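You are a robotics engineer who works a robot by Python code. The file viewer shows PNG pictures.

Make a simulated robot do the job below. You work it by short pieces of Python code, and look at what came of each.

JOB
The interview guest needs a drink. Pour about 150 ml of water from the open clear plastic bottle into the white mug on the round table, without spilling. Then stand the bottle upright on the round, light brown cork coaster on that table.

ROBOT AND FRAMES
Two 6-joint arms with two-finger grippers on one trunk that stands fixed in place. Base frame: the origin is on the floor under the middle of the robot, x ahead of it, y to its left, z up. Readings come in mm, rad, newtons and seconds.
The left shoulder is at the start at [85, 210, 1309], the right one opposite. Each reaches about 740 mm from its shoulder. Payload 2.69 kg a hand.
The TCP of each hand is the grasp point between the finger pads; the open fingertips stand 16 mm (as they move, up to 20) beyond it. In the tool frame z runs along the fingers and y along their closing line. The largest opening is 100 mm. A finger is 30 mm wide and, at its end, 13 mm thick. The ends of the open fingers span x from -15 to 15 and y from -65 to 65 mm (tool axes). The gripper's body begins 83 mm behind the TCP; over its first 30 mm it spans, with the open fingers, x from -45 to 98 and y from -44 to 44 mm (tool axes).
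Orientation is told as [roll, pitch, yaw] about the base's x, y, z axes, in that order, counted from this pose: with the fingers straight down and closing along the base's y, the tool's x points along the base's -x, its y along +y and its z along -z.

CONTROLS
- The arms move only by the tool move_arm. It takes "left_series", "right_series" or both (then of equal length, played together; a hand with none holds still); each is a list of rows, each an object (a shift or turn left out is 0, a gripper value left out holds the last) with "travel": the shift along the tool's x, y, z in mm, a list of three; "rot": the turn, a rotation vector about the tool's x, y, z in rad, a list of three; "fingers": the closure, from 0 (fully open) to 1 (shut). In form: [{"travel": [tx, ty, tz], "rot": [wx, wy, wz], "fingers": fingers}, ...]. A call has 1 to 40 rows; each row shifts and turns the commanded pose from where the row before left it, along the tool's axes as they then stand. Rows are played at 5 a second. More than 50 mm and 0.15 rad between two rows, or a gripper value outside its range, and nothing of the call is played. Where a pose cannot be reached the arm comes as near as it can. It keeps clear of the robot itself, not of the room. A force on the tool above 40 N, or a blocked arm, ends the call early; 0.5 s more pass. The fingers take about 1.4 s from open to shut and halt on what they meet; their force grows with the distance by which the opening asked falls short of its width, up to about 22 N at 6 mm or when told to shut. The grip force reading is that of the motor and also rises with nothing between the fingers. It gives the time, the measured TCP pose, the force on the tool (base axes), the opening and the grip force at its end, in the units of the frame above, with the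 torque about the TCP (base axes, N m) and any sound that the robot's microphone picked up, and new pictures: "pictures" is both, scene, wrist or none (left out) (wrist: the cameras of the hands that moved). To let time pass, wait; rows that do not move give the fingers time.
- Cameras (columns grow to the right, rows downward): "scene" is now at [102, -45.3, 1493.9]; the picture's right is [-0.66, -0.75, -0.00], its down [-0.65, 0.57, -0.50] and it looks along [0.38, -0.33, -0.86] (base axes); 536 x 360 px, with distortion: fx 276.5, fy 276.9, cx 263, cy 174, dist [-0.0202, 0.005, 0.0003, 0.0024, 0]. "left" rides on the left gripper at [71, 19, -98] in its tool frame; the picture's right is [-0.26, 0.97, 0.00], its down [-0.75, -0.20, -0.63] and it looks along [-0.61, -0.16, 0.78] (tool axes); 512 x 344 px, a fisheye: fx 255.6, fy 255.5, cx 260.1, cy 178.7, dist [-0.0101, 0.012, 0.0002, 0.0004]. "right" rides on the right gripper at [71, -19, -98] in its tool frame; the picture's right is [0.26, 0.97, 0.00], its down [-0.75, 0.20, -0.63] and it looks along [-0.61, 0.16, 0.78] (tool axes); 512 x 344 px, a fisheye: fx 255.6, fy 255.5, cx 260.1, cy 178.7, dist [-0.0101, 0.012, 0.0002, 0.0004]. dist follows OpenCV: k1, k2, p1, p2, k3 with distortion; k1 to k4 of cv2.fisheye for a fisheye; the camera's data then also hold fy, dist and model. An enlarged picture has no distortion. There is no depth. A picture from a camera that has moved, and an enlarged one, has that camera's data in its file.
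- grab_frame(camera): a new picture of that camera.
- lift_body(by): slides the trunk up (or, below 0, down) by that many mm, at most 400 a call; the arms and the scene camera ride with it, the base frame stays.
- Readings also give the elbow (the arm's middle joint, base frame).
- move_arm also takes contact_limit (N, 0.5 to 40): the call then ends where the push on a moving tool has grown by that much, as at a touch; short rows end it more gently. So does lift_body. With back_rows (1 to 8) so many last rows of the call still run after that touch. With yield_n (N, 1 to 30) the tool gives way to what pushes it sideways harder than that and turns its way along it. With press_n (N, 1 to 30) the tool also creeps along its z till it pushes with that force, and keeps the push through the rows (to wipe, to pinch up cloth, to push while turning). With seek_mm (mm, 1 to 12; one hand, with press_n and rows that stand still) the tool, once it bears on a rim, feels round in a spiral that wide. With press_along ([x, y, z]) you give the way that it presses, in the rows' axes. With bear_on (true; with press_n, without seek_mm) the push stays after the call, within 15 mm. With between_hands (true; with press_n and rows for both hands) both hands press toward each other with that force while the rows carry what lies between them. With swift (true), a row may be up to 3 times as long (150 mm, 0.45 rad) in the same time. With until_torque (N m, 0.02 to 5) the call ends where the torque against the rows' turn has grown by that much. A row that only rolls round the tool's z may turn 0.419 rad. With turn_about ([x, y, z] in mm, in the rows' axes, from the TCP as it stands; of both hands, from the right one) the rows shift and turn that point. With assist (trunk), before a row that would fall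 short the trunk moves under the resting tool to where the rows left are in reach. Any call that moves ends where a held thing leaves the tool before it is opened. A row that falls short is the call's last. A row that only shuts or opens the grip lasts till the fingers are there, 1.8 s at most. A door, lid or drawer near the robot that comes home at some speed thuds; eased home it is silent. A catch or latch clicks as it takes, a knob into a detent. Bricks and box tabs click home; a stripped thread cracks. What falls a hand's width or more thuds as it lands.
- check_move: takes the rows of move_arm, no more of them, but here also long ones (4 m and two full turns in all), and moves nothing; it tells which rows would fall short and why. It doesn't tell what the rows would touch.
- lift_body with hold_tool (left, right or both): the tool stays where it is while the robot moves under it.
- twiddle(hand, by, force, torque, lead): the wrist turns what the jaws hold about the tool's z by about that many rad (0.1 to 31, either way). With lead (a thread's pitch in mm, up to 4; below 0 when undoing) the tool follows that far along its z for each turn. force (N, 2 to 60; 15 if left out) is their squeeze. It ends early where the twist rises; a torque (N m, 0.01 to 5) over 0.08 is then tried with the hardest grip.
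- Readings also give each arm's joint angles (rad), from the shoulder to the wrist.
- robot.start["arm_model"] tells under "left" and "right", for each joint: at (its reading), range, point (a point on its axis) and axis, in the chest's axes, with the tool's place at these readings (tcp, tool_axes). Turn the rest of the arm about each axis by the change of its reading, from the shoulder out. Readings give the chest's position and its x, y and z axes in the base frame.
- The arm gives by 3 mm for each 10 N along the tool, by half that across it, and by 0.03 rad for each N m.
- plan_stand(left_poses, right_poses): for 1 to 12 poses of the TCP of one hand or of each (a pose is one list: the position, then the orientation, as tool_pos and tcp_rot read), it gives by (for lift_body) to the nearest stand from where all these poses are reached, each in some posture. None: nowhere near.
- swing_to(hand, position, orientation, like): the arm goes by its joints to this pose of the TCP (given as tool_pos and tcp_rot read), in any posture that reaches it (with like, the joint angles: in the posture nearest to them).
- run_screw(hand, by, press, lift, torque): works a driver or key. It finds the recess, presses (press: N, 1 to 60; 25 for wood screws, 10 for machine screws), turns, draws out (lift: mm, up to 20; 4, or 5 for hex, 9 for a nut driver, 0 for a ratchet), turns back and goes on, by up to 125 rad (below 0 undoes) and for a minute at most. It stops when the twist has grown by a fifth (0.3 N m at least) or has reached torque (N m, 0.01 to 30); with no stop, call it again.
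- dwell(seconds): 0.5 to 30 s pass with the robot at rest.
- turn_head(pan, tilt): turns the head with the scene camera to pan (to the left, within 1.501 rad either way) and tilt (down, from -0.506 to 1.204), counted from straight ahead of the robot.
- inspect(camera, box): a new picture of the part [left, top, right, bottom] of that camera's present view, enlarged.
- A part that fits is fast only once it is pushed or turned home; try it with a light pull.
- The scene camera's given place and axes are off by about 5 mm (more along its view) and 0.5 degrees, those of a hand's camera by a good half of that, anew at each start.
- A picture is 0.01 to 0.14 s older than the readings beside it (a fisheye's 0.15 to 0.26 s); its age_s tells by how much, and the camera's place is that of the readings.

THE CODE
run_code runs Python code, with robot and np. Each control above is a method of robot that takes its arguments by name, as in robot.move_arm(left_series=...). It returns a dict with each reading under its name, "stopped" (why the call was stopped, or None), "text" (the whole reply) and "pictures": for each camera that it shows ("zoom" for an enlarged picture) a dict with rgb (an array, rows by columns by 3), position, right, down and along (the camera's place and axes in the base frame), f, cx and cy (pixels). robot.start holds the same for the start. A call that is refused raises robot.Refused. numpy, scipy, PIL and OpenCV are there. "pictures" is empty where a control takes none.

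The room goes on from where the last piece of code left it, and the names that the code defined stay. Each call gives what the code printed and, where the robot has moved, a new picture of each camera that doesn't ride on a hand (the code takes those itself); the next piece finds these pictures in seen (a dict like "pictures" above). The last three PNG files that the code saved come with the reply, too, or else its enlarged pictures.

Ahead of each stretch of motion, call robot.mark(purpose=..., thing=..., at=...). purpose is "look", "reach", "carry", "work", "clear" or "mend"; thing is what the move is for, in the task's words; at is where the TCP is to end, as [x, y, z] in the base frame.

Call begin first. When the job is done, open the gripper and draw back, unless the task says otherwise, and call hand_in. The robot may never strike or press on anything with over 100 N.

Request:
begin()

```text
The code runs in /workdir/runs/start0.
time: 0.0
left_tool_pos: [563.0, 212.7, 1009.6]
left_tcp_rot: [-0.001, 0.001, 0.0]
left_wrist_force: [-0.5, -0.6, -0.2]
left_wrist_torque: [-0.02, 0.04, -0.01]
left_finger_gap: 100.0
left_finger_force: 0.0
left_joint angles: [0.916, 0.112, 0.0, 1.091, 0.197, -1.963, 0.229]
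left_elbow: [325.5, 206.9, 1150.0]
right_tool_pos: [225.8, -698.3, 1051.0]
right_tcp_rot: [0.002, 0.002, 0.001]
right_wrist_force: [-0.1, -0.5, 0.3]
right_wrist_torque: [-0.01, 0.0, -0.02]
right_finger_gap: 99.8
right_finger_force: 0.0
right_joint angles: [-0.195, 1.552, 0.0, 1.063, 1.651, -1.401, -0.576]
right_elbow: [79.6, -504.0, 1292.7]
trunk travel left (down, up): [-860.0, 80.0]
chest position: [-0.2, 0.3, 1301.8]
chest axes: [[1.0, 0.0, -0.0001], [0.0, 1.0, 0.0002], [0.0001, -0.0002, 1.0]]
head pan, tilt: [-0.716, 1.044]
at 0 s; pictures: scene
```

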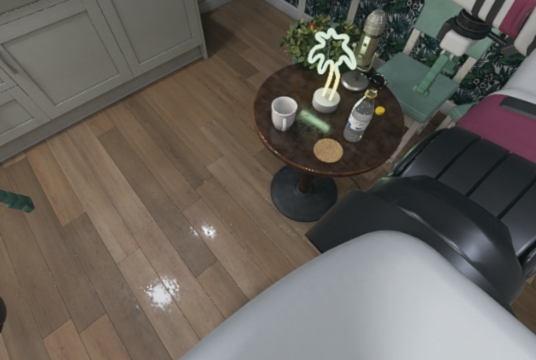

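```python
import json
from PIL import Image
print({k:(v if k not in('pictures',) else list(v.keys())) for k,v in robot.start.items()})
def sv(p,name,scale=1):
    im=Image.fromarray(p['rgb'].astype(np.uint8))
    if scale!=1: im=im.resize((int(im.width*scale),int(im.height*scale)),Image.LANCZOS)
    im.save(name)
def meta(p): return {k:v for k,v in p.items() if k!='rgb'}
z0=robot.inspect(camera='scene',box=[240,0,420,190])['pictures']['zoom']
print(meta(z0),z0['rgb'].shape)
sv(z0,'z0.png')
r=robot.grab_frame(camera='right')['pictures']['right']; sv(r,'r.png',2); print(meta(r))
l=robot.grab_frame(camera='left')['pictures']['left']; sv(l,'l.png',2); print(meta(l))
```

```text
{'stopped': None, 'text': 'time: 0.0\nleft_tool_pos: [563.0, 212.7, 1009.6]\nleft_tcp_rot: [-0.001, 0.001, 0.0]\nleft_wrist_force: [-0.5, -0.6, -0.2]\nleft_wrist_torque: [-0.02, 0.04, -0.01]\nleft_finger_gap: 100.0\nleft_finger_force: 0.0\nleft_joint angles: [0.916, 0.112, 0.0, 1.091, 0.197, -1.963, 0.229]\nleft_elbow: [325.5, 206.9, 1150.0]\nright_tool_pos: [225.8, -698.3, 1051.0]\nright_tcp_rot: [0.002, 0.002, 0.001]\nright_wrist_force: [-0.1, -0.5, 0.3]\nright_wrist_torque: [-0.01, 0.0, -0.02]\nright_finger_gap: 99.8\nright_finger_force: 0.0\nright_joint angles: [-0.195, 1.552, 0.0, 1.063, 1.651, -1.401, -0.576]\nright_elbow: [79.6, -504.0, 1292.7]\ntrunk travel left (down, up): [-860.0, 80.0]\nchest position: [-0.2, 0.3, 1301.8]\nchest axes: [[1.0, 0.0, -0.0001], [0.0, 1.0, 0.0002], [0.0001, -0.0002, 1.0]]\nhead pan, tilt: [-0.716, 1.044]', 'time': 0.0, 'left_tool_pos': [563.0, 212.7, 1009.6], 'left_tcp_rot': [-0.001, 0.001, 0.0], 'left_wrist_force': [-0.5, -0.6, -0.2], 'left_wrist_torque': [-0.02, 0.04, -0.01], 'left_finger_gap': 100.0, 'left_finger_force': 0.0, 'left_joint angles': [0.916, 0.112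, 0.0, 1.091, 0.197, -1.963, 0.229], 'left_elbow': [325.5, 206.9, 1150.0], 'right_tool_pos': [225.8, -698.3, 1051.0], 'right_tcp_rot': [0.002, 0.002, 0.001], 'right_wrist_force': [-0.1, -0.5, 0.3], 'right_wrist_torque': [-0.01, 0.0, -0.02], 'right_finger_gap': 99.8, 'right_finger_force': 0.0, 'right_joint angles': [-0.195, 1.552, 0.0, 1.063, 1.651, -1.401, -0.576], 'right_elbow': [79.6, -504.0, 1292.7], 'trunk travel left (down, up)': [-860.0, 80.0], 'chest position': [-0.2, 0.3, 1301.8], 'chest axes': [[1.0, 0.0, -0.0001], [0.0, 1.0, 0.0002], [0.0001, -0.0002, 1.0]], 'head pan, tilt': [-0.716, 1.044], 'pictures': ['scene', 'right', 'left'], 'arm_model': {'left': {'at': [0.91647, 0.11153, 0.0, 1.09101, 0.19757, -1.96402, 0.22881], 'range': [[-1.15192, 2.96706], [-0.40143, 2.56563], [0.0, 0.0], [0.03491, 2.51327], [-2.86234, 2.86234], [-2.00713, 2.00713], [-3.00197, 3.00197]], 'point': [[69.8, 148.3, 0.0], [84.9, 210.3, 7.1], [152.1, 210.1, -46.9], [325.9, 203.1, -152.2], [404.9, 190.3, -148.2], [561.8, 212.3, -86.9], [561.8, 212.3, -141.9]], 'axis': [[0.0, -0.9554, -0.2953], [0.6085, -0.2343, 0.7582], [0.0, 0.0, 0.0], [-0.1487, -0.9722, -0.1811], [-0.8996, 0.2091, -0.3835], [-0.2264, -0.974, 0.0002], [-0.0003, 0.0003, 1.0]], 'slides': [False, False, False, False, False, False, False], 'tcp': [561.8, 212.2, -291.9], 'tool_axes': [[-1.0, -0.0004, -0.0003], [-0.0004, 1.0, -0.0003], [0.0003, -0.0003, -1.0]]}, 'right': {'at': [-0.19513, 1.55073, 0.0, 1.06221, 1.65021, -1.40185, -0.57526], 'range': [[-1.15192, 2.96706], [-0.40143, 2.56563], [0.0, 0.0], [0.03491, 2.51327], [-2.86234, 2.86234], [-2.00713, 2.00713], [-3.00197, 3.00197]], 'point': [[69.8, -147.7, 0.1], [66.1, -211.9, 0.5], [60.9, -298.0, -0.8], [75.6, -500.5, -8.7], [123.3, -564.1, -19.3], [224.7, -697.7, -46.3],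 [224.7, -697.6, -101.3]], 'axis': [[0.0, -0.9553, 0.2957], [-0.981, 0.0573, 0.1851], [0.0, 0.0, 0.0], [0.184, -0.0252, 0.9826], [0.8272, -0.5361, -0.1686], [-0.5439, -0.8391, -0.0005], [-0.0001, 0.0006, -1.0]], 'slides': [False, False, False, False, False, False, False], 'tcp': [224.7, -697.6, -251.3], 'tool_axes': [[-1.0, -0.0001, 0.0001], [-0.0001, 1.0, 0.0006], [-0.0001, 0.0006, -1.0]]}}}
{'position': array([ 102. ,  -45.3, 1493.9]), 'right': array([-6.558e-01, -7.549e-01, -1.000e-04]), 'down': array([-0.6527,  0.5671, -0.5024]), 'along': array([ 0.3793, -0.3294, -0.8647]), 'f': 515.8, 'cx': 142.4, 'cy': 327.3, 'age_s': 0.089} (357, 536, 3)
{'position': array([ 155.2, -716.5, 1148.5]), 'right': array([-0.2571,  0.9663,  0.0015]), 'down': array([0.7517, 0.199 , 0.6288]), 'along': array([ 0.6074,  0.1628, -0.7776]), 'f': 255.6, 'cx': 260.1, 'cy': 178.7, 'fy': 255.5, 'dist': array([-0.0101,  0.012 ,  0.0002,  0.0004]), 'model': 'fisheye', 'age_s': 0.215}
{'position': array([ 490.3,  231.1, 1107.4]), 'right': array([0.2573, 0.9664, 0.0012]), 'down': array([ 0.7504, -0.2006,  0.6298]), 'along': array([ 0.6089, -0.1611, -0.7768]), 'f': 255.6, 'cx': 260.1, 'cy': 178.7, 'fy': 255.5, 'dist': array([-0.0101,  0.012 ,  0.0002,  0.0004]), 'model': 'fisheye', 'age_s': 0.209}
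at 0 s; pictures: z0.png, r.png, l.png
```

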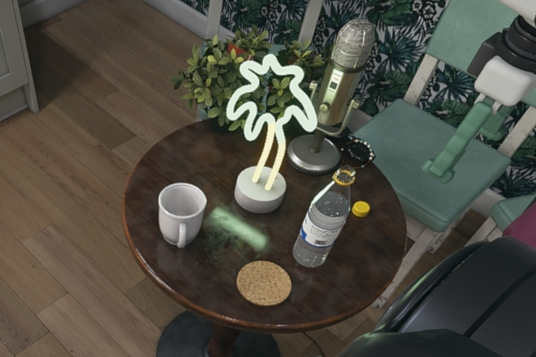

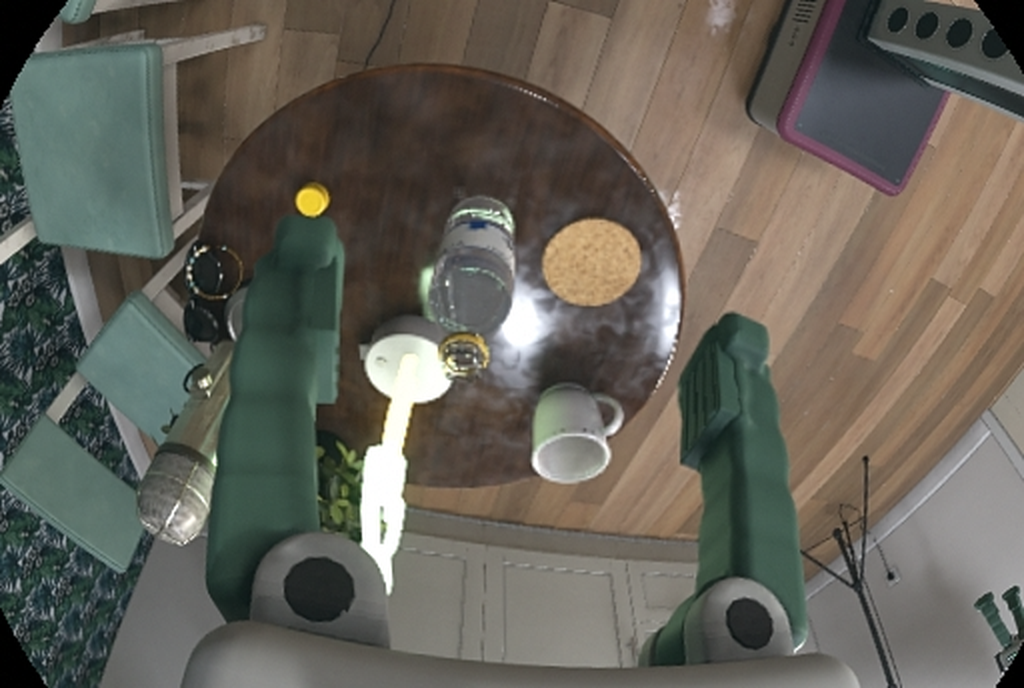

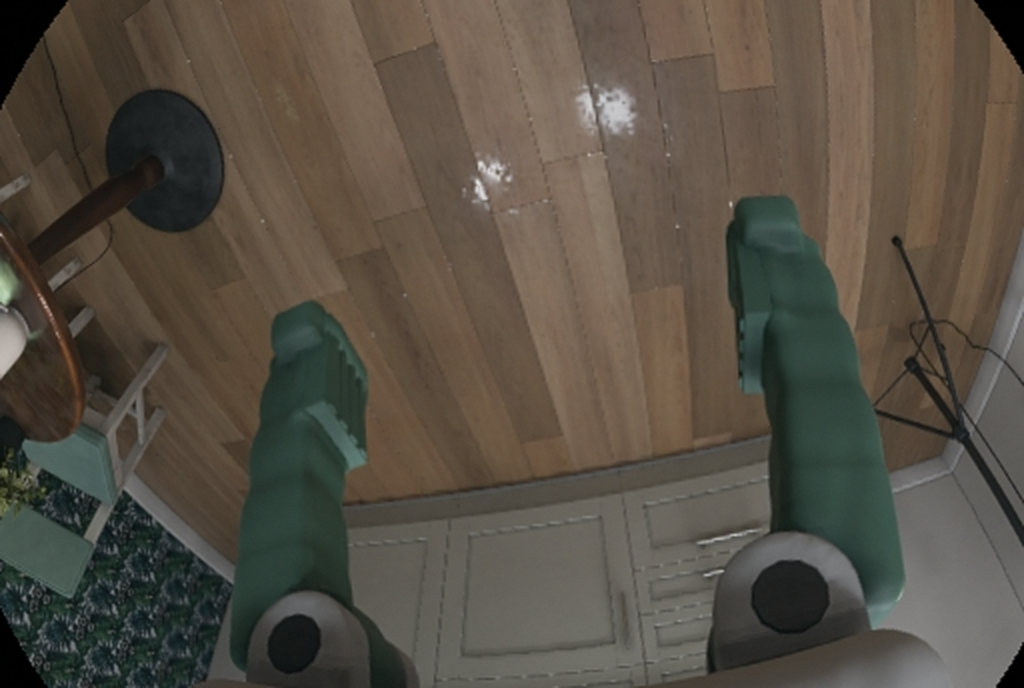

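```python
Z={}
def zoom(cam,box,name,scale=2):
    p=robot.inspect(camera=cam,box=box)['pictures']['zoom']; Z[name]=p; sv(p,name+'.png',scale); print(name,meta(p),p['rgb'].shape); return p
zoom('scene',[305,80,410,170],'s1')
zoom('scene',[250,75,340,150],'s2')
zoom('right',[185,85,335,250],'r1')
```

```text
s1 {'position': array([ 102. ,  -45.3, 1493.9]), 'right': array([-6.558e-01, -7.549e-01, -1.000e-04]), 'down': array([-0.6527,  0.5671, -0.5024]), 'along': array([ 0.3793, -0.3294, -0.8647]), 'f': 1093.2, 'cx': -106.7, 'cy': 373.2, 'age_s': 0.089} (357, 536, 3)
s2 {'position': array([ 102. ,  -45.3, 1493.9]), 'right': array([-6.558e-01, -7.549e-01, -1.000e-04]), 'down': array([-0.6527,  0.5671, -0.5024]), 'along': array([ 0.3793, -0.3294, -0.8647]), 'f': 1313.6, 'cx': 115.9, 'cy': 471.2, 'age_s': 0.089} (357, 536, 3)
r1 {'position': array([ 155.2, -716.5, 1148.5]), 'right': array([-0.2571,  0.9663,  0.0015]), 'down': array([0.7517, 0.199 , 0.6288]), 'along': array([ 0.6074,  0.1628, -0.7776]), 'f': 738.9, 'cx': 256.2, 'cy': 293.2, 'age_s': 0.215} (512, 512, 3)
at 0 s; pictures: s1.png, s2.png, r1.png
```

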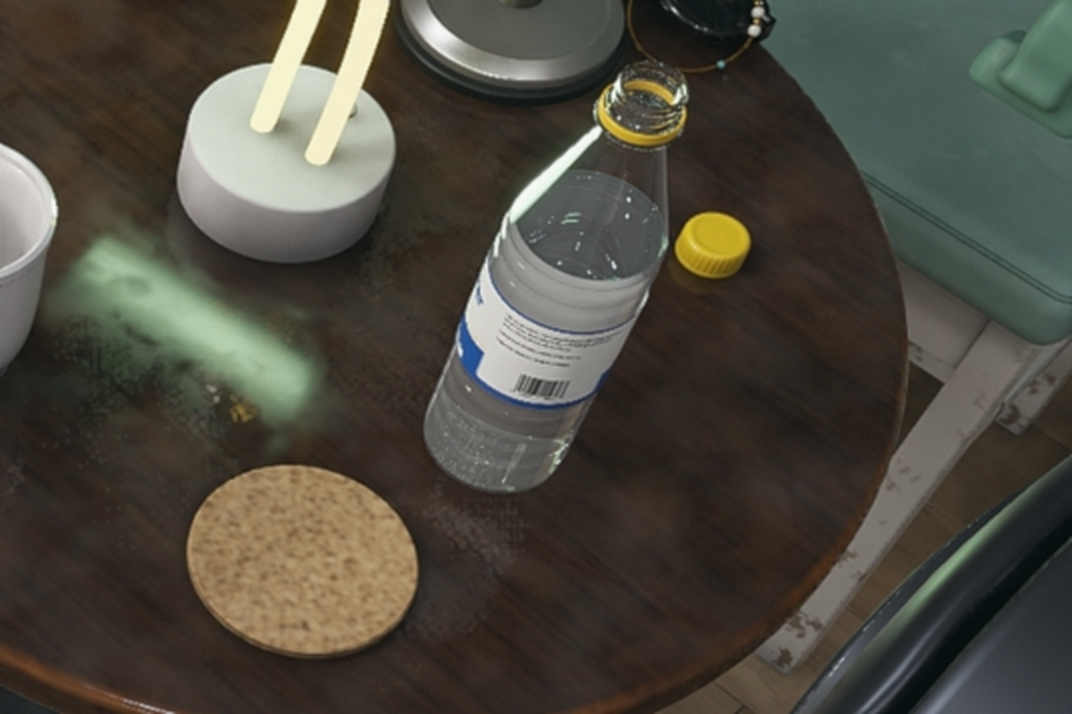

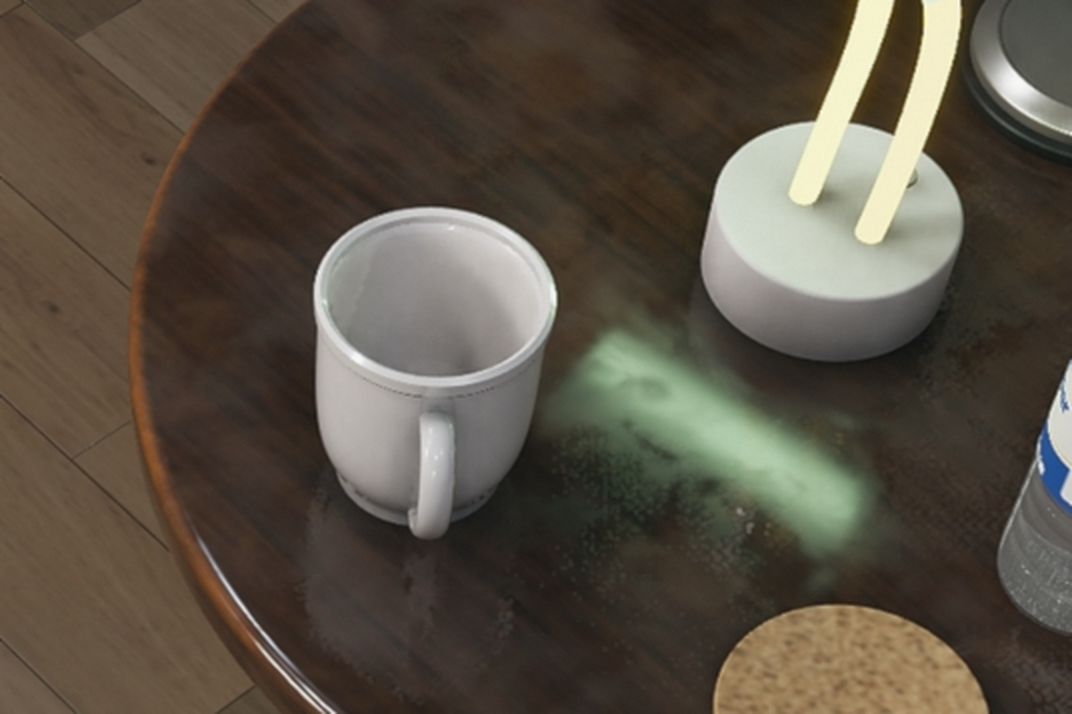

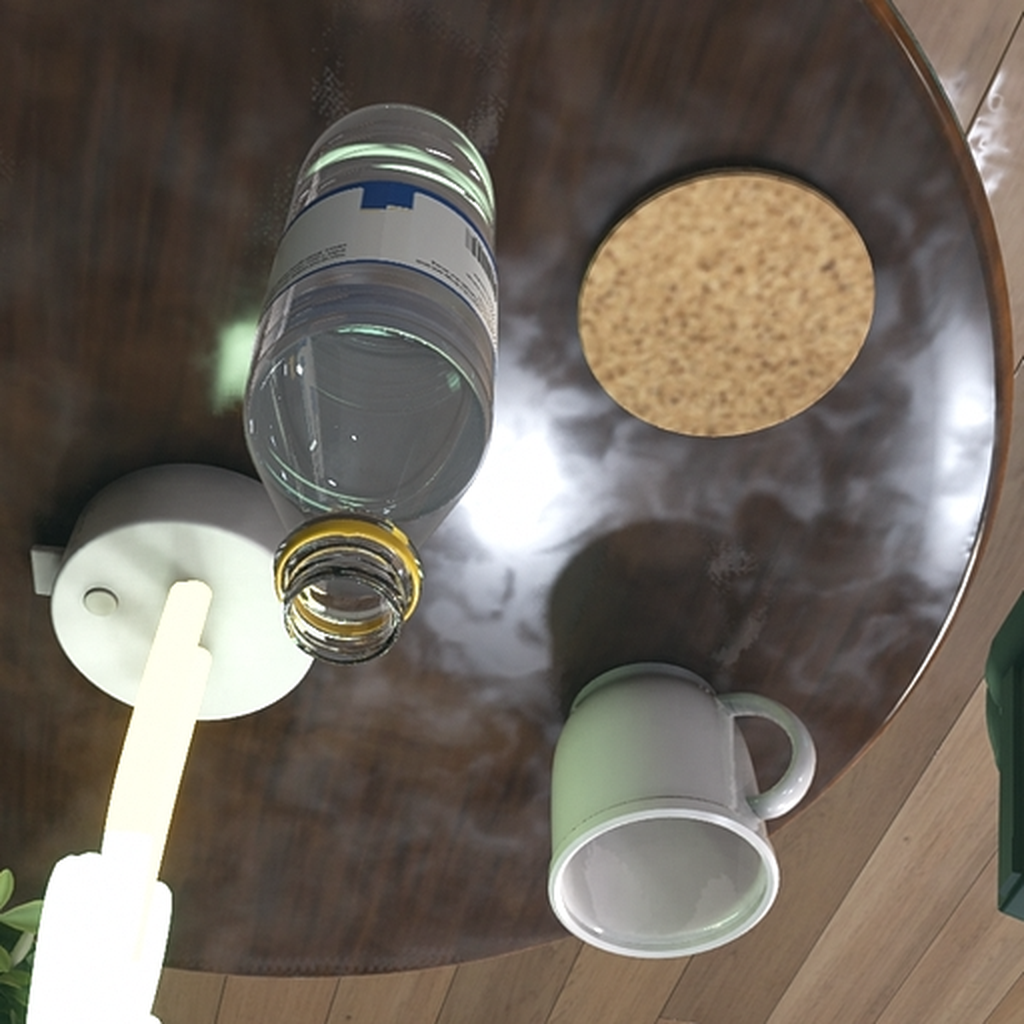

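```python
import cv2
from scipy.optimize import least_squares
from scipy.spatial.transform import Rotation as Rot
def ray(p,U,V,s=2):
    u=(U+.5)/s-.5; v=(V+.5)/s-.5
    d=np.array(p['along'])+np.array(p['right'])*(u-p['cx'])/p['f']+np.array(p['down'])*(v-p['cy'])/p['f']
    return np.array(p['position'],float), d/np.linalg.norm(d)
def tri(*rays):
    A=np.zeros((3,3));b=np.zeros(3)
    for o,d in rays:
        M=np.eye(3)-np.outer(d,d);A+=M;b+=M@o
    x=np.linalg.solve(A,b)
    return x,[round(float(np.linalg.norm(np.cross(x-o,d))),1) for o,d in rays]
def onz(r,z):
    o,d=r; return o+d*(z-o[2])/d[2]
def proj(p,X,s=2):
    X=np.atleast_2d(X)-p['position']
    z=X@p['along']; u=p['f']*(X@p['right'])/z+p['cx']; v=p['f']*(X@p['down'])/z+p['cy']
    return np.c_[(u+.5)*s-.5,(v+.5)*s-.5]
np.set_printoptions(precision=2,suppress=True)
s1,s2,r1=Z['s1'],Z['s2'],Z['r1']
print('coaster',tri(ray(s1,302,558),ray(r1,727,305)))
print('mouth',tri(ray(s1,652,88),ray(r1,343,614)))
print('mug rim',tri(ray(s2,436,295),ray(r1,664,882)))
print('lamp top',tri(ray(s2,838,210),ray(r1,186,620)))
print('lamp top',tri(ray(s1,290,137),ray(r1,186,620)))
```

```text
coaster (array([ 372.16, -583.49,  697.77]), [2.4, 2.4])
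mouth (array([ 360.39, -699.45,  908.77]), [1.3, 1.3])
mug rim (array([ 567.19, -548.32,  784.87]), [2.8, 2.8])
lamp top (array([ 533.19, -742.81,  727.89]), [2.3, 2.3])
lamp top (array([ 533.82, -742.87,  727.28]), [2.3, 2.3])
at 0 s; pictures: none, as the robot has not moved
```

```python
zoom('scene',[335,82,395,148],'s3')
zoom('right',[205,120,265,195],'r2')
zoom('scene',[285,5,400,120],'s4')
```

```text
s3 {'position': array([ 102. ,  -45.3, 1493.9]), 'right': array([-0.66, -0.75, -0.  ]), 'down': array([-0.65,  0.57, -0.5 ]), 'along': array([ 0.38, -0.33, -0.86]), 'f': 1490.1, 'cx': -282.6, 'cy': 497.1, 'age_s': 0.089} (357, 536, 3)
r2 {'position': array([ 155.2, -716.5, 1148.5]), 'right': array([-0.26,  0.97,  0.  ]), 'down': array([0.75, 0.2 , 0.63]), 'along': array([ 0.61,  0.16, -0.78]), 'f': 1692.8, 'cx': 427.9, 'cy': 402.2, 'age_s': 0.215} (512, 512, 3)
s4 {'position': array([ 102. ,  -45.3, 1493.9]), 'right': array([-0.66, -0.75, -0.  ]), 'down': array([-0.65,  0.57, -0.5 ]), 'along': array([ 0.38, -0.33, -0.86]), 'f': 849.3, 'cx': 22.6, 'cy': 523.0, 'age_s': 0.089} (357, 536, 3)
at 0 s; pictures: s3.png, r2.png, s4.png
```

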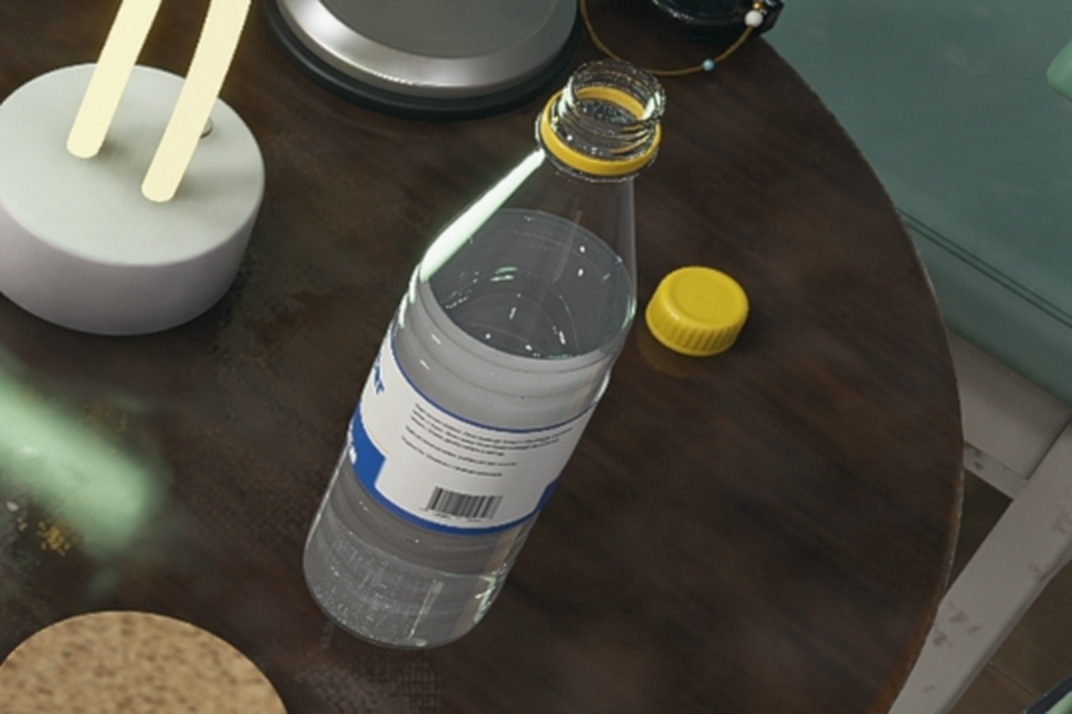

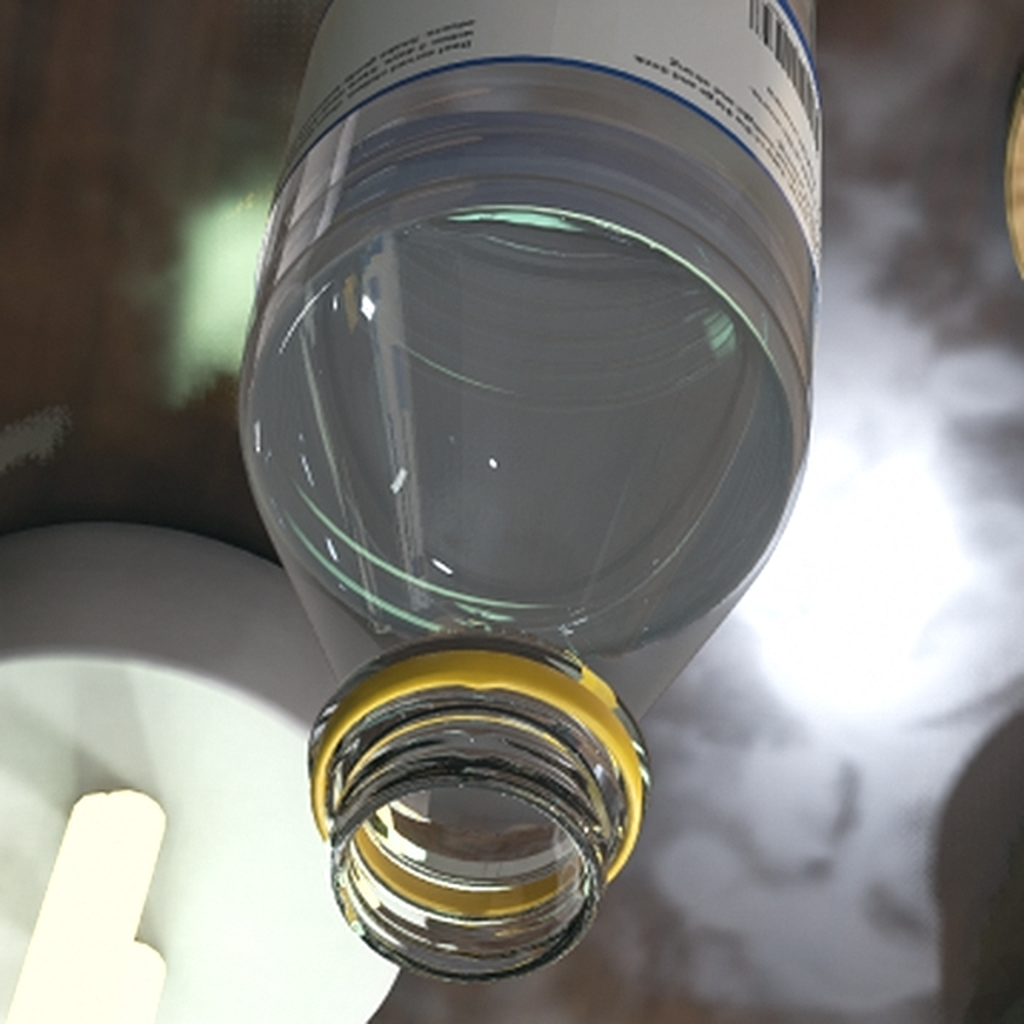

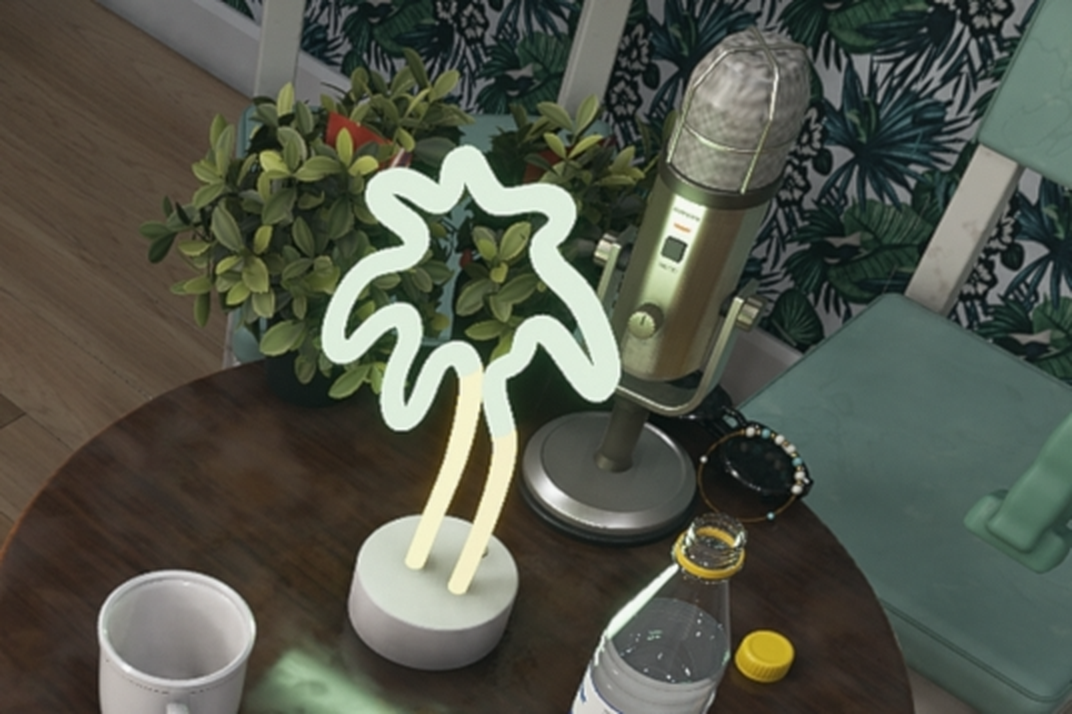

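```python
s3,r2,s4=Z['s3'],Z['r2'],Z['s4']
def fitc(obs,x0):
    def res(x):
        out=[]
        for p,pts in obs:
            for U,V in pts:
                q=onz(ray(p,U,V),x[2]); out.append(np.hypot(q[0]-x[0],q[1]-x[1])-x[3])
        return out
    r=least_squares(res,x0); return r.x,np.array(r.fun)
print('coaster',fitc([(s1,[(187,548),(292,465),(418,570),(314,653)]),(r1,[(579,312),(742,173),(875,290),(712,437)])],[372,-583,697,48]))
print('mug',fitc([(s2,[(315,290),(430,208),(558,298),(440,387)]),(r1,[(549,890),(670,808),(779,878),(658,957)])],[567,-548,785,40]))
print('mouth',fitc([(s3,[(565,92),(612,60),(665,100),(620,132)]),(r2,[(332,870),(465,772),(603,875),(470,982)])],[360,-699,908,13]))
print('water',fitc([(s3,[(424,270),(520,209),(632,295),(545,358)]),(r2,[(250,430),(520,207),(802,440),(610,655)])],[360,-699,850,31]))
print('label top',fitc([(s3,[(392,345),(430,400),(520,430),(590,408)]),(r2,[(275,200),(400,85),(550,59),(700,110),(815,260)])],[360,-699,810,32]))
def overlay(p,circs,name,s=2):
    im=np.array(Image.fromarray(p['rgb']).resize((p['rgb'].shape[1]*s,p['rgb'].shape[0]*s),Image.LANCZOS))
    t=np.linspace(0,2*np.pi,60)
    for c in circs:
        X=np.c_[c[0]+c[3]*np.cos(t),c[1]+c[3]*np.sin(t),0*t+c[2]]
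        cv2.polylines(im,[np.round(proj(p,X,s)*8).astype(np.int32)],True,(255,0,0),1,cv2.LINE_AA,3)
    Image.fromarray(im).save(name)
bx,by=360.4,-699.4
cs=[(bx,by,z,r) for z,r in[(697,31),(760,32),(810,32),(850,31),(890,16),(909,13)]]
overlay(s3,cs,'o1.png');overlay(r1,cs+[(567,-548,785,40),(567,-548,693,30),(372,-583.5,697.7,48)],'o2.png')
```

```text
coaster (array([ 373.06, -583.42,  699.8 ,   50.36]), array([ 1.17,  1.47, -0.48, -0.92, -0.84,  0.97,  0.39, -1.76]))
mug (array([ 567.42, -548.98,  785.29,   43.75]), array([ 1.48,  2.82, -0.32, -2.38, -2.07,  1.64,  1.47, -2.65]))
mouth (array([ 360.23, -699.26,  910.08,   13.19]), array([ 0.82,  1.69, -0.14, -0.15, -1.2 ,  0.47, -0.02, -1.47]))
water (array([ 361.01, -699.49,  836.77,   29.92]), array([ 1.16,  0.99, -0.39, -1.47, -0.77,  1.03,  1.2 , -1.75]))
label top (array([ 360.7 , -699.42,  810.68,   33.52]), array([ 0.29, -0.08, -0.69, -1.14, -0.45,  0.33,  0.96,  0.82, -0.03]))
at 0 s; pictures: o1.png, o2.png
```

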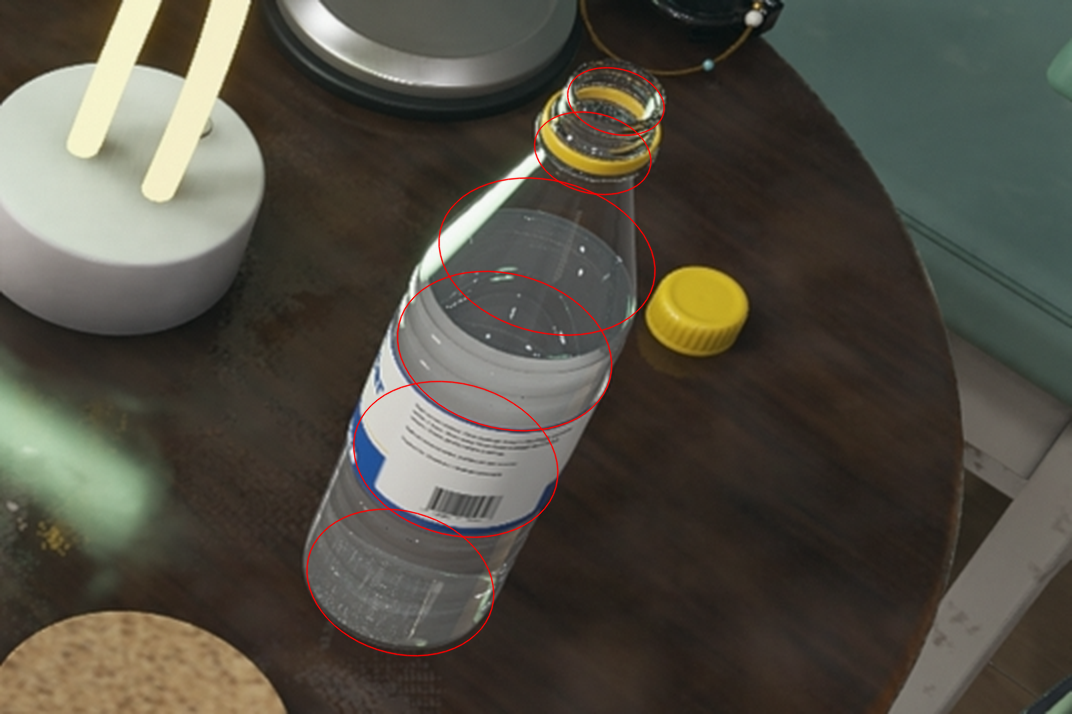

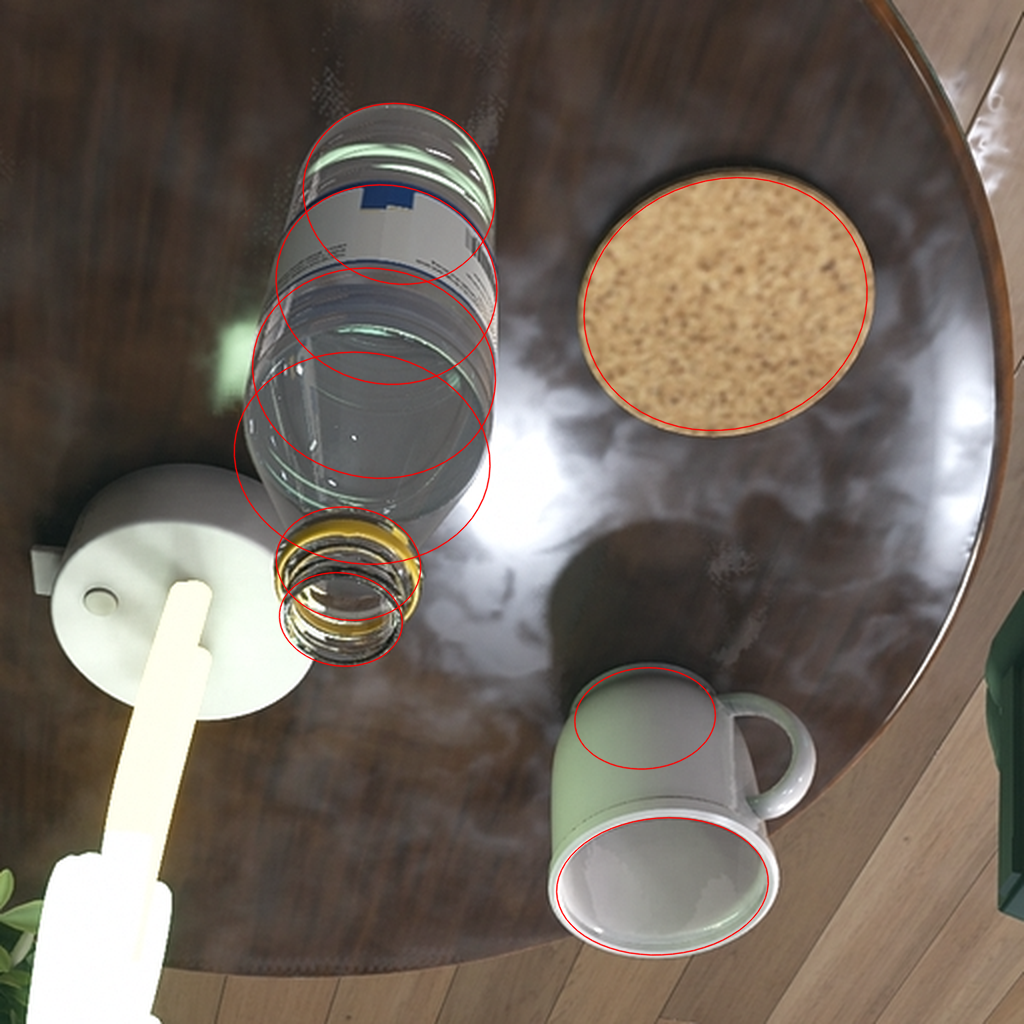

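```python
R0=np.diag([-1.,1,-1])
def rpy2R(r): return Rot.from_euler('xyz',r).as_matrix()@R0
def R2rpy(R): return Rot.from_matrix(R@R0.T).as_euler('xyz')
am=robot.start['arm_model']['right']
AT=np.array(am['at']);PT=np.array(am['point']);AX=np.array(am['axis']);RG=np.array(am['range'])
def fk(q,chest=np.array([0,0,1301.8]),pts=False):
    R=np.eye(3);t=np.zeros(3);P=[]
    for i in range(7):
        P.append(R@PT[i]+t+chest)
        if i==2: continue
        Ri=Rot.from_rotvec(AX[i]/np.linalg.norm(AX[i])*(q[i]-AT[i])).as_matrix()
        t=R@(PT[i]-Ri@PT[i])+t; R=R@Ri
    p=R@np.array(am['tcp'])+t+chest; Rt=R@np.array(am['tool_axes']).T
    return (p,Rt,np.array(P)) if pts else (p,Rt)
idx=[0,1,3,4,5,6]
def ik(p,R,q0,dz=0):
    ch=np.array([0,0,1301.8+dz])
    def res(x):
        q=np.zeros(7);q[idx]=x;pp,RR=fk(q,ch)
        return np.r_[pp-p,200*Rot.from_matrix(RR@R.T).as_rotvec()]
    r=least_squares(res,np.clip(np.array(q0)[idx],RG[idx,0]+1e-4,RG[idx,1]-1e-4),bounds=(RG[idx,0],RG[idx,1]))
    q=np.zeros(7);q[idx]=r.x;return q,np.linalg.norm(r.fun)
# table
print('table',fitc([(z0,[(2*126,2*200),(2*160,2*140),(2*407,2*230),(2*380,2*297),(2*280,2*330),(2*160,2*281)])],[490,-745,693,260]) if 0 else '')
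pts=np.array([onz(ray(z0,U,V,1),693) for U,V in [(126,200),(160,140),(407,230),(380,297),(280,329),(160,280)]])
r_=least_squares(lambda x:np.hypot(pts[:,0]-x[0],pts[:,1]-x[1])-x[2],[490,-745,260]);print('table',r_.x,r_.fun)
a=tri(ray(s2,803,198),ray(r1,190,655))[0];b=tri(ray(s2,870,236),ray(r1,190,588))[0]
a=onz(ray(s2,803,198),728);b=onz(ray(s2,870,236),728);print('stems',a,b)
n=np.cross(b-a,[0,0,1]);n/=np.linalg.norm(n)
for U,V in [(467,147),(620,385),(600,402),(325,345),(400,430),(575,205),(368,190)]:
    o,d=ray(s4,U,V); print('leaf',o+d*((a-o)@n)/(d@n))
print('cap',onz(ray(s3,698,298),704),'mic',onz(ray(s4,610,470),712))
# bottle volume model
prof=np.array([(0,0),(1,26),(6,31),(12,32),(136,32),(143,30.3),(192,12),(196,11),(216,11)])
hh=np.arange(0.25,216,0.5); rr=np.interp(hh,prof[:,0],prof[:,1])
print('V0',(np.pi*rr**2*.5)[hh<143].sum()/1e3,'cap',(np.pi*rr**2*.5).sum()/1e3)
def Vrem(th,head=0):
    c,s=np.cos(th),np.sin(th); zl=216*c-11*s+head
    u=np.clip((hh*c-zl)/s/rr,-1,1)
    return (rr**2*(np.arccos(u)-u*np.sqrt(1-u*u))*.5).sum()/1e3
for d in range(60,96,2): print(d,round(Vrem(np.radians(d))),round(Vrem(np.radians(d),3)),end=' | ')
```

```text
table 
table [ 506.15 -731.91  290.89] [-2.56  3.49 -3.64  2.5   2.81 -2.6 ]
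stems [ 549.39 -738.99  728.  ] [ 517.46 -743.68  728.  ]
leaf [ 576.69 -734.98  988.49]
leaf [ 463.09 -751.66  907.16]
leaf [ 470.25 -750.61  892.76]
leaf [ 637.53 -726.05  843.34]
leaf [ 579.08 -734.63  814.83]
leaf [ 513.86 -744.21  984.89]
leaf [ 627.22 -727.56  944.03]
cap [ 370.51 -871.7   704.  ] mic [ 533.33 -915.55  712.  ]
V0 452.41052826355445 cap 534.8316432792775
60 525 529 | 62 522 527 | 64 517 525 | 66 511 520 | 68 504 515 | 70 495 507 | 72 483 497 | 74 467 484 | 76 447 467 | 78 419 444 | 80 381 411 | 82 336 369 | 84 289 322 | 86 240 274 | 88 191 224 | 90 144 176 | 92 100 129 | 94 61 87 |
at 0 s; pictures: none, as the robot has not moved
```

```python
def gR(yaw,pitch,camup):
    y,p=np.radians(yaw),np.radians(pitch)
    z=np.array([np.cos(y)*np.cos(p),np.sin(y)*np.cos(p),-np.sin(p)])
    up=np.array([np.cos(y)*np.sin(p),np.sin(y)*np.sin(p),np.cos(p)])
    x=up if camup else -up
    return np.c_[x,np.cross(z,x),z]
def Rz(d): return Rot.from_rotvec([0,0,np.radians(d)]).as_matrix()
def tiltR(az,th):
    a=np.radians(az); return Rot.from_rotvec(np.radians(th)*np.array([-np.sin(a),np.cos(a),0])).as_matrix()
B=np.array([360.4,-699.3,693.]);M=np.array([567.3,-548.8,785.]);C=np.array([372.6,-583.4,698.])
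HG=90;HB=216.5
def follow(keys,q,dz,n=8):
    out=[]
    for (p0,Ra),(p1,Rb) in zip(keys[:-1],keys[1:]):
        w=Rot.from_matrix(Rb@Ra.T).as_rotvec();e=0
        for t in np.linspace(0,1,n+1)[1:]:
            q,er=ik(p0+(p1-p0)*t,Rot.from_rotvec(w*t).as_matrix()@Ra,q,dz);e=max(e,er)
        out.append((q,e))
    return out
p0=np.array(robot.start['right_tool_pos']);Rs=rpy2R(robot.start['right_tcp_rot'])
for camup,pitch in[(False,20),(False,28),(True,10)]:
  for yaw in(-60,-80):
    for dz in(-180,-260):
        Rg=gR(yaw,pitch,camup);G=B+[0,0,HG]
        az=25
        Rp=tiltR(az,84)@Rz(az-90-yaw)@Rg
        ax=tiltR(az,84)[:,2]
        Pp=M+[0,0,38]-ax*(HB-HG+15)
        keys=[(p0+[0,0,dz],Rs),(G-Rg[:,2]*90,Rg),(G,Rg),(G+[0,60,50],Rg),(Pp,Rp),(C+[0,0,HG],Rz(10)@Rg)]
        print(camup,pitch,yaw,dz)
        for q,e in follow(keys,AT,dz): print('   ',q[idx],round(e,1),fk(q,np.array([0,0,1301.8+dz]),True)[2][3].round())
```

```text
False 20 -60 -180
    [-0.4   1.12  1.83  2.86  1.1  -1.42] 40.3 [  11. -469. 1004.]
    [-0.14  1.04  1.3   2.86  0.73 -1.54] 7.4 [  65. -460.  975.]
    [-0.25  1.09  1.72  2.86  1.08 -1.52] 16.8 [  41. -468.  990.]
    [ 0.34  0.57  1.13  2.15  1.35 -3.  ] 14.5 [ 194. -360.  905.]
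    [-0.29  0.98  1.78  2.84  0.94 -1.63] 1.1 [  28. -450.  964.]
False 20 -60 -260
    [-0.52  1.36  2.01  2.86  1.25 -1.23] 39.1 [  15. -491.  989.]
    [-0.25  1.21  1.53  2.86  0.89 -1.41] 34.4 [  48. -481.  939.]
    [-0.32  1.27  1.89  2.86  1.23 -1.4 ] 44.5 [  40. -487.  958.]
    [ 0.34  0.65  1.29  2.15  1.42 -3.  ] 42.1 [ 191. -378.  837.]
    [-0.36  1.18  1.98  2.86  1.12 -1.49] 27.1 [  26. -478.  937.]
False 20 -80 -180
    [-0.07  0.61  1.48 -0.63 -1.3   1.62] 8.1 [  78. -376.  884.]
    [ 0.09  0.7   0.96 -0.64 -0.94  1.79] 0.0 [ 122. -396.  906.]
    [-0.01  0.68  1.44 -0.55 -1.29  1.59] 0.0 [  94. -393.  898.]
    [ 0.39  0.46  0.61 -1.23 -1.19  0.61] 0.0 [ 211. -330.  896.]
    [-0.08  0.51  1.46 -0.75 -1.11  1.6 ] 0.0 [  73. -353.  870.]
False 20 -80 -260
    [-0.05  1.05  1.87  2.86  1.7  -1.66] 100.9 [  87. -462.  899.]
    [ 0.04  1.05  1.42  2.86  1.3  -1.61] 26.4 [ 107. -462.  901.]
    [ 0.03  1.08  1.77  2.86  1.65 -1.69] 32.6 [ 104. -465.  906.]
    [ 0.34  0.65  1.29  2.15  1.42 -3.  ] 37.5 [ 191. -378.  837.]
    [-0.09  0.99  1.93  2.86  1.55 -1.7 ] 15.6 [  76. -454.  884.]
False 28 -60 -180
    [-1.15  2.1   1.92  2.86  0.82 -0.18] 77.6 [ 123. -476. 1217.]
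    [-1.15  2.14  1.7   2.86  0.53 -0.09] 126.0 [ 135. -471. 1221.]
    [-1.15  2.21  1.83  2.86  0.71 -0.06] 120.1 [ 151. -463. 1226.]
    [-1.15  2.28  1.89  2.86  0.93 -1.45] 241.4 [ 167. -455. 1231.]
    [-1.15  2.3   1.96  2.86  0.74 -0.1 ] 225.5 [ 172. -452. 1232.]
False 28 -60 -260
    [-1.15  2.14  1.95  2.86  1.02 -0.17] 57.9 [ 134. -471. 1141.]
    [-1.15  2.19  1.64  2.86  0.57 -0.05] 73.6 [ 147. -466. 1145.]
    [-1.15  2.25  1.82  2.86  0.85 -0.05] 69.9 [ 160. -459. 1149.]
    [-1.15  2.3   1.9   2.86  1.12 -1.52] 213.5 [ 172. -452. 1152.]
    [-1.15  2.33  1.98  2.86  0.9  -0.09] 199.2 [ 181. -447. 1155.]
False 28 -80 -180
    [-0.06  0.7   1.6  -0.38 -1.4   1.52] 8.6 [  79. -398.  901.]
    [ 0.08  0.75  1.07 -0.38 -1.    1.61] 0.0 [ 119. -407.  914.]
    [-0.01  0.74  1.52 -0.34 -1.36  1.51] 0.0 [  94. -407.  910.]
    [ 0.55  0.45  0.34 -1.2  -1.27  0.68] 0.0 [ 253. -319.  920.]
    [-0.07  0.56  1.56 -0.52 -1.2   1.46] 0.0 [  75. -365.  877.]
False 28 -80 -260
    [-1.15  2.16  1.92  2.86  0.98  0.01] 124.4 [ 139. -469. 1142.]
    [-1.15  2.17  1.6   2.86  0.51  0.13] 122.8 [ 141. -468. 1143.]
    [-1.15  2.21  1.8   2.86  0.82  0.08] 124.3 [ 150. -464. 1146.]
    [-1.15  2.3   1.9   2.86  1.12 -1.52] 213.5 [ 172. -452. 1152.]
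    [-1.15  2.28  1.97  2.86  0.9   0.05] 206.7 [ 168. -454. 1151.]
True 10 -60 -180
    [-0.36  0.68  1.42 -1.02 -0.83 -1.11] 0.0 [  -5. -390.  906.]
    [-0.09  0.78  0.87 -1.23 -0.57 -0.79] 0.0 [  73. -414.  915.]
    [-0.23  0.74  1.41 -0.85 -0.85 -1.27] 0.0 [  32. -406.  911.]
    [ 0.25  0.49  0.8  -1.28 -1.06 -2.54] 0.0 [ 170. -343.  883.]
    [-0.26  0.62  1.35 -1.16 -0.67 -1.1 ] 0.0 [  20. -377.  890.]
True 10 -60 -260
    [-0.46  0.87  1.75 -0.71 -1.03 -1.3 ] 0.0 [ -21. -428.  871.]
    [-0.22  0.92  1.29 -0.74 -0.74 -1.2 ] 0.0 [  41. -440.  867.]
    [-0.31  0.95  1.72 -0.55 -1.06 -1.43] 0.0 [  20. -445.  878.]
    [ 0.19  0.57  1.2  -1.04 -1.17 -2.9 ] 0.0 [ 153. -364.  810.]
    [-0.33  0.75  1.71 -0.78 -0.85 -1.44] 0.0 [   5. -407.  838.]
True 10 -80 -180
    [-0.05  0.52  1.28 -0.95 -1.2  -1.32] 0.0 [  81. -356.  872.]
    [ 0.12  0.66  0.77 -0.98 -0.91 -1.07] 0.0 [ 132. -387.  900.]
    [-0.01  0.62  1.3  -0.83 -1.2  -1.39] 0.0 [  95. -380.  888.]
    [ 0.25  0.49  0.8  -1.28 -1.06 -2.54] 0.0 [ 170. -343.  883.]
    [-0.08  0.47  1.3  -1.05 -1.04 -1.31] 0.0 [  74. -344.  865.]
True 10 -80 -260
    [-0.08  0.65  1.61 -0.75 -1.39 -1.55] 0.0 [  73. -387.  812.]
    [ 0.02  0.78  1.2  -0.68 -1.11 -1.38] 0.0 [ 102. -415.  839.]
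    [-0.03  0.77  1.59 -0.62 -1.4  -1.59] 0.0 [  89. -413.  835.]
    [ 0.19  0.57  1.2  -1.04 -1.17 -2.9 ] 0.0 [ 153. -364.  810.]
    [-0.1   0.58  1.64 -0.82 -1.23 -1.59] 0.0 [  67. -371.  801.]
at 0 s; pictures: none, as the robot has not moved
```

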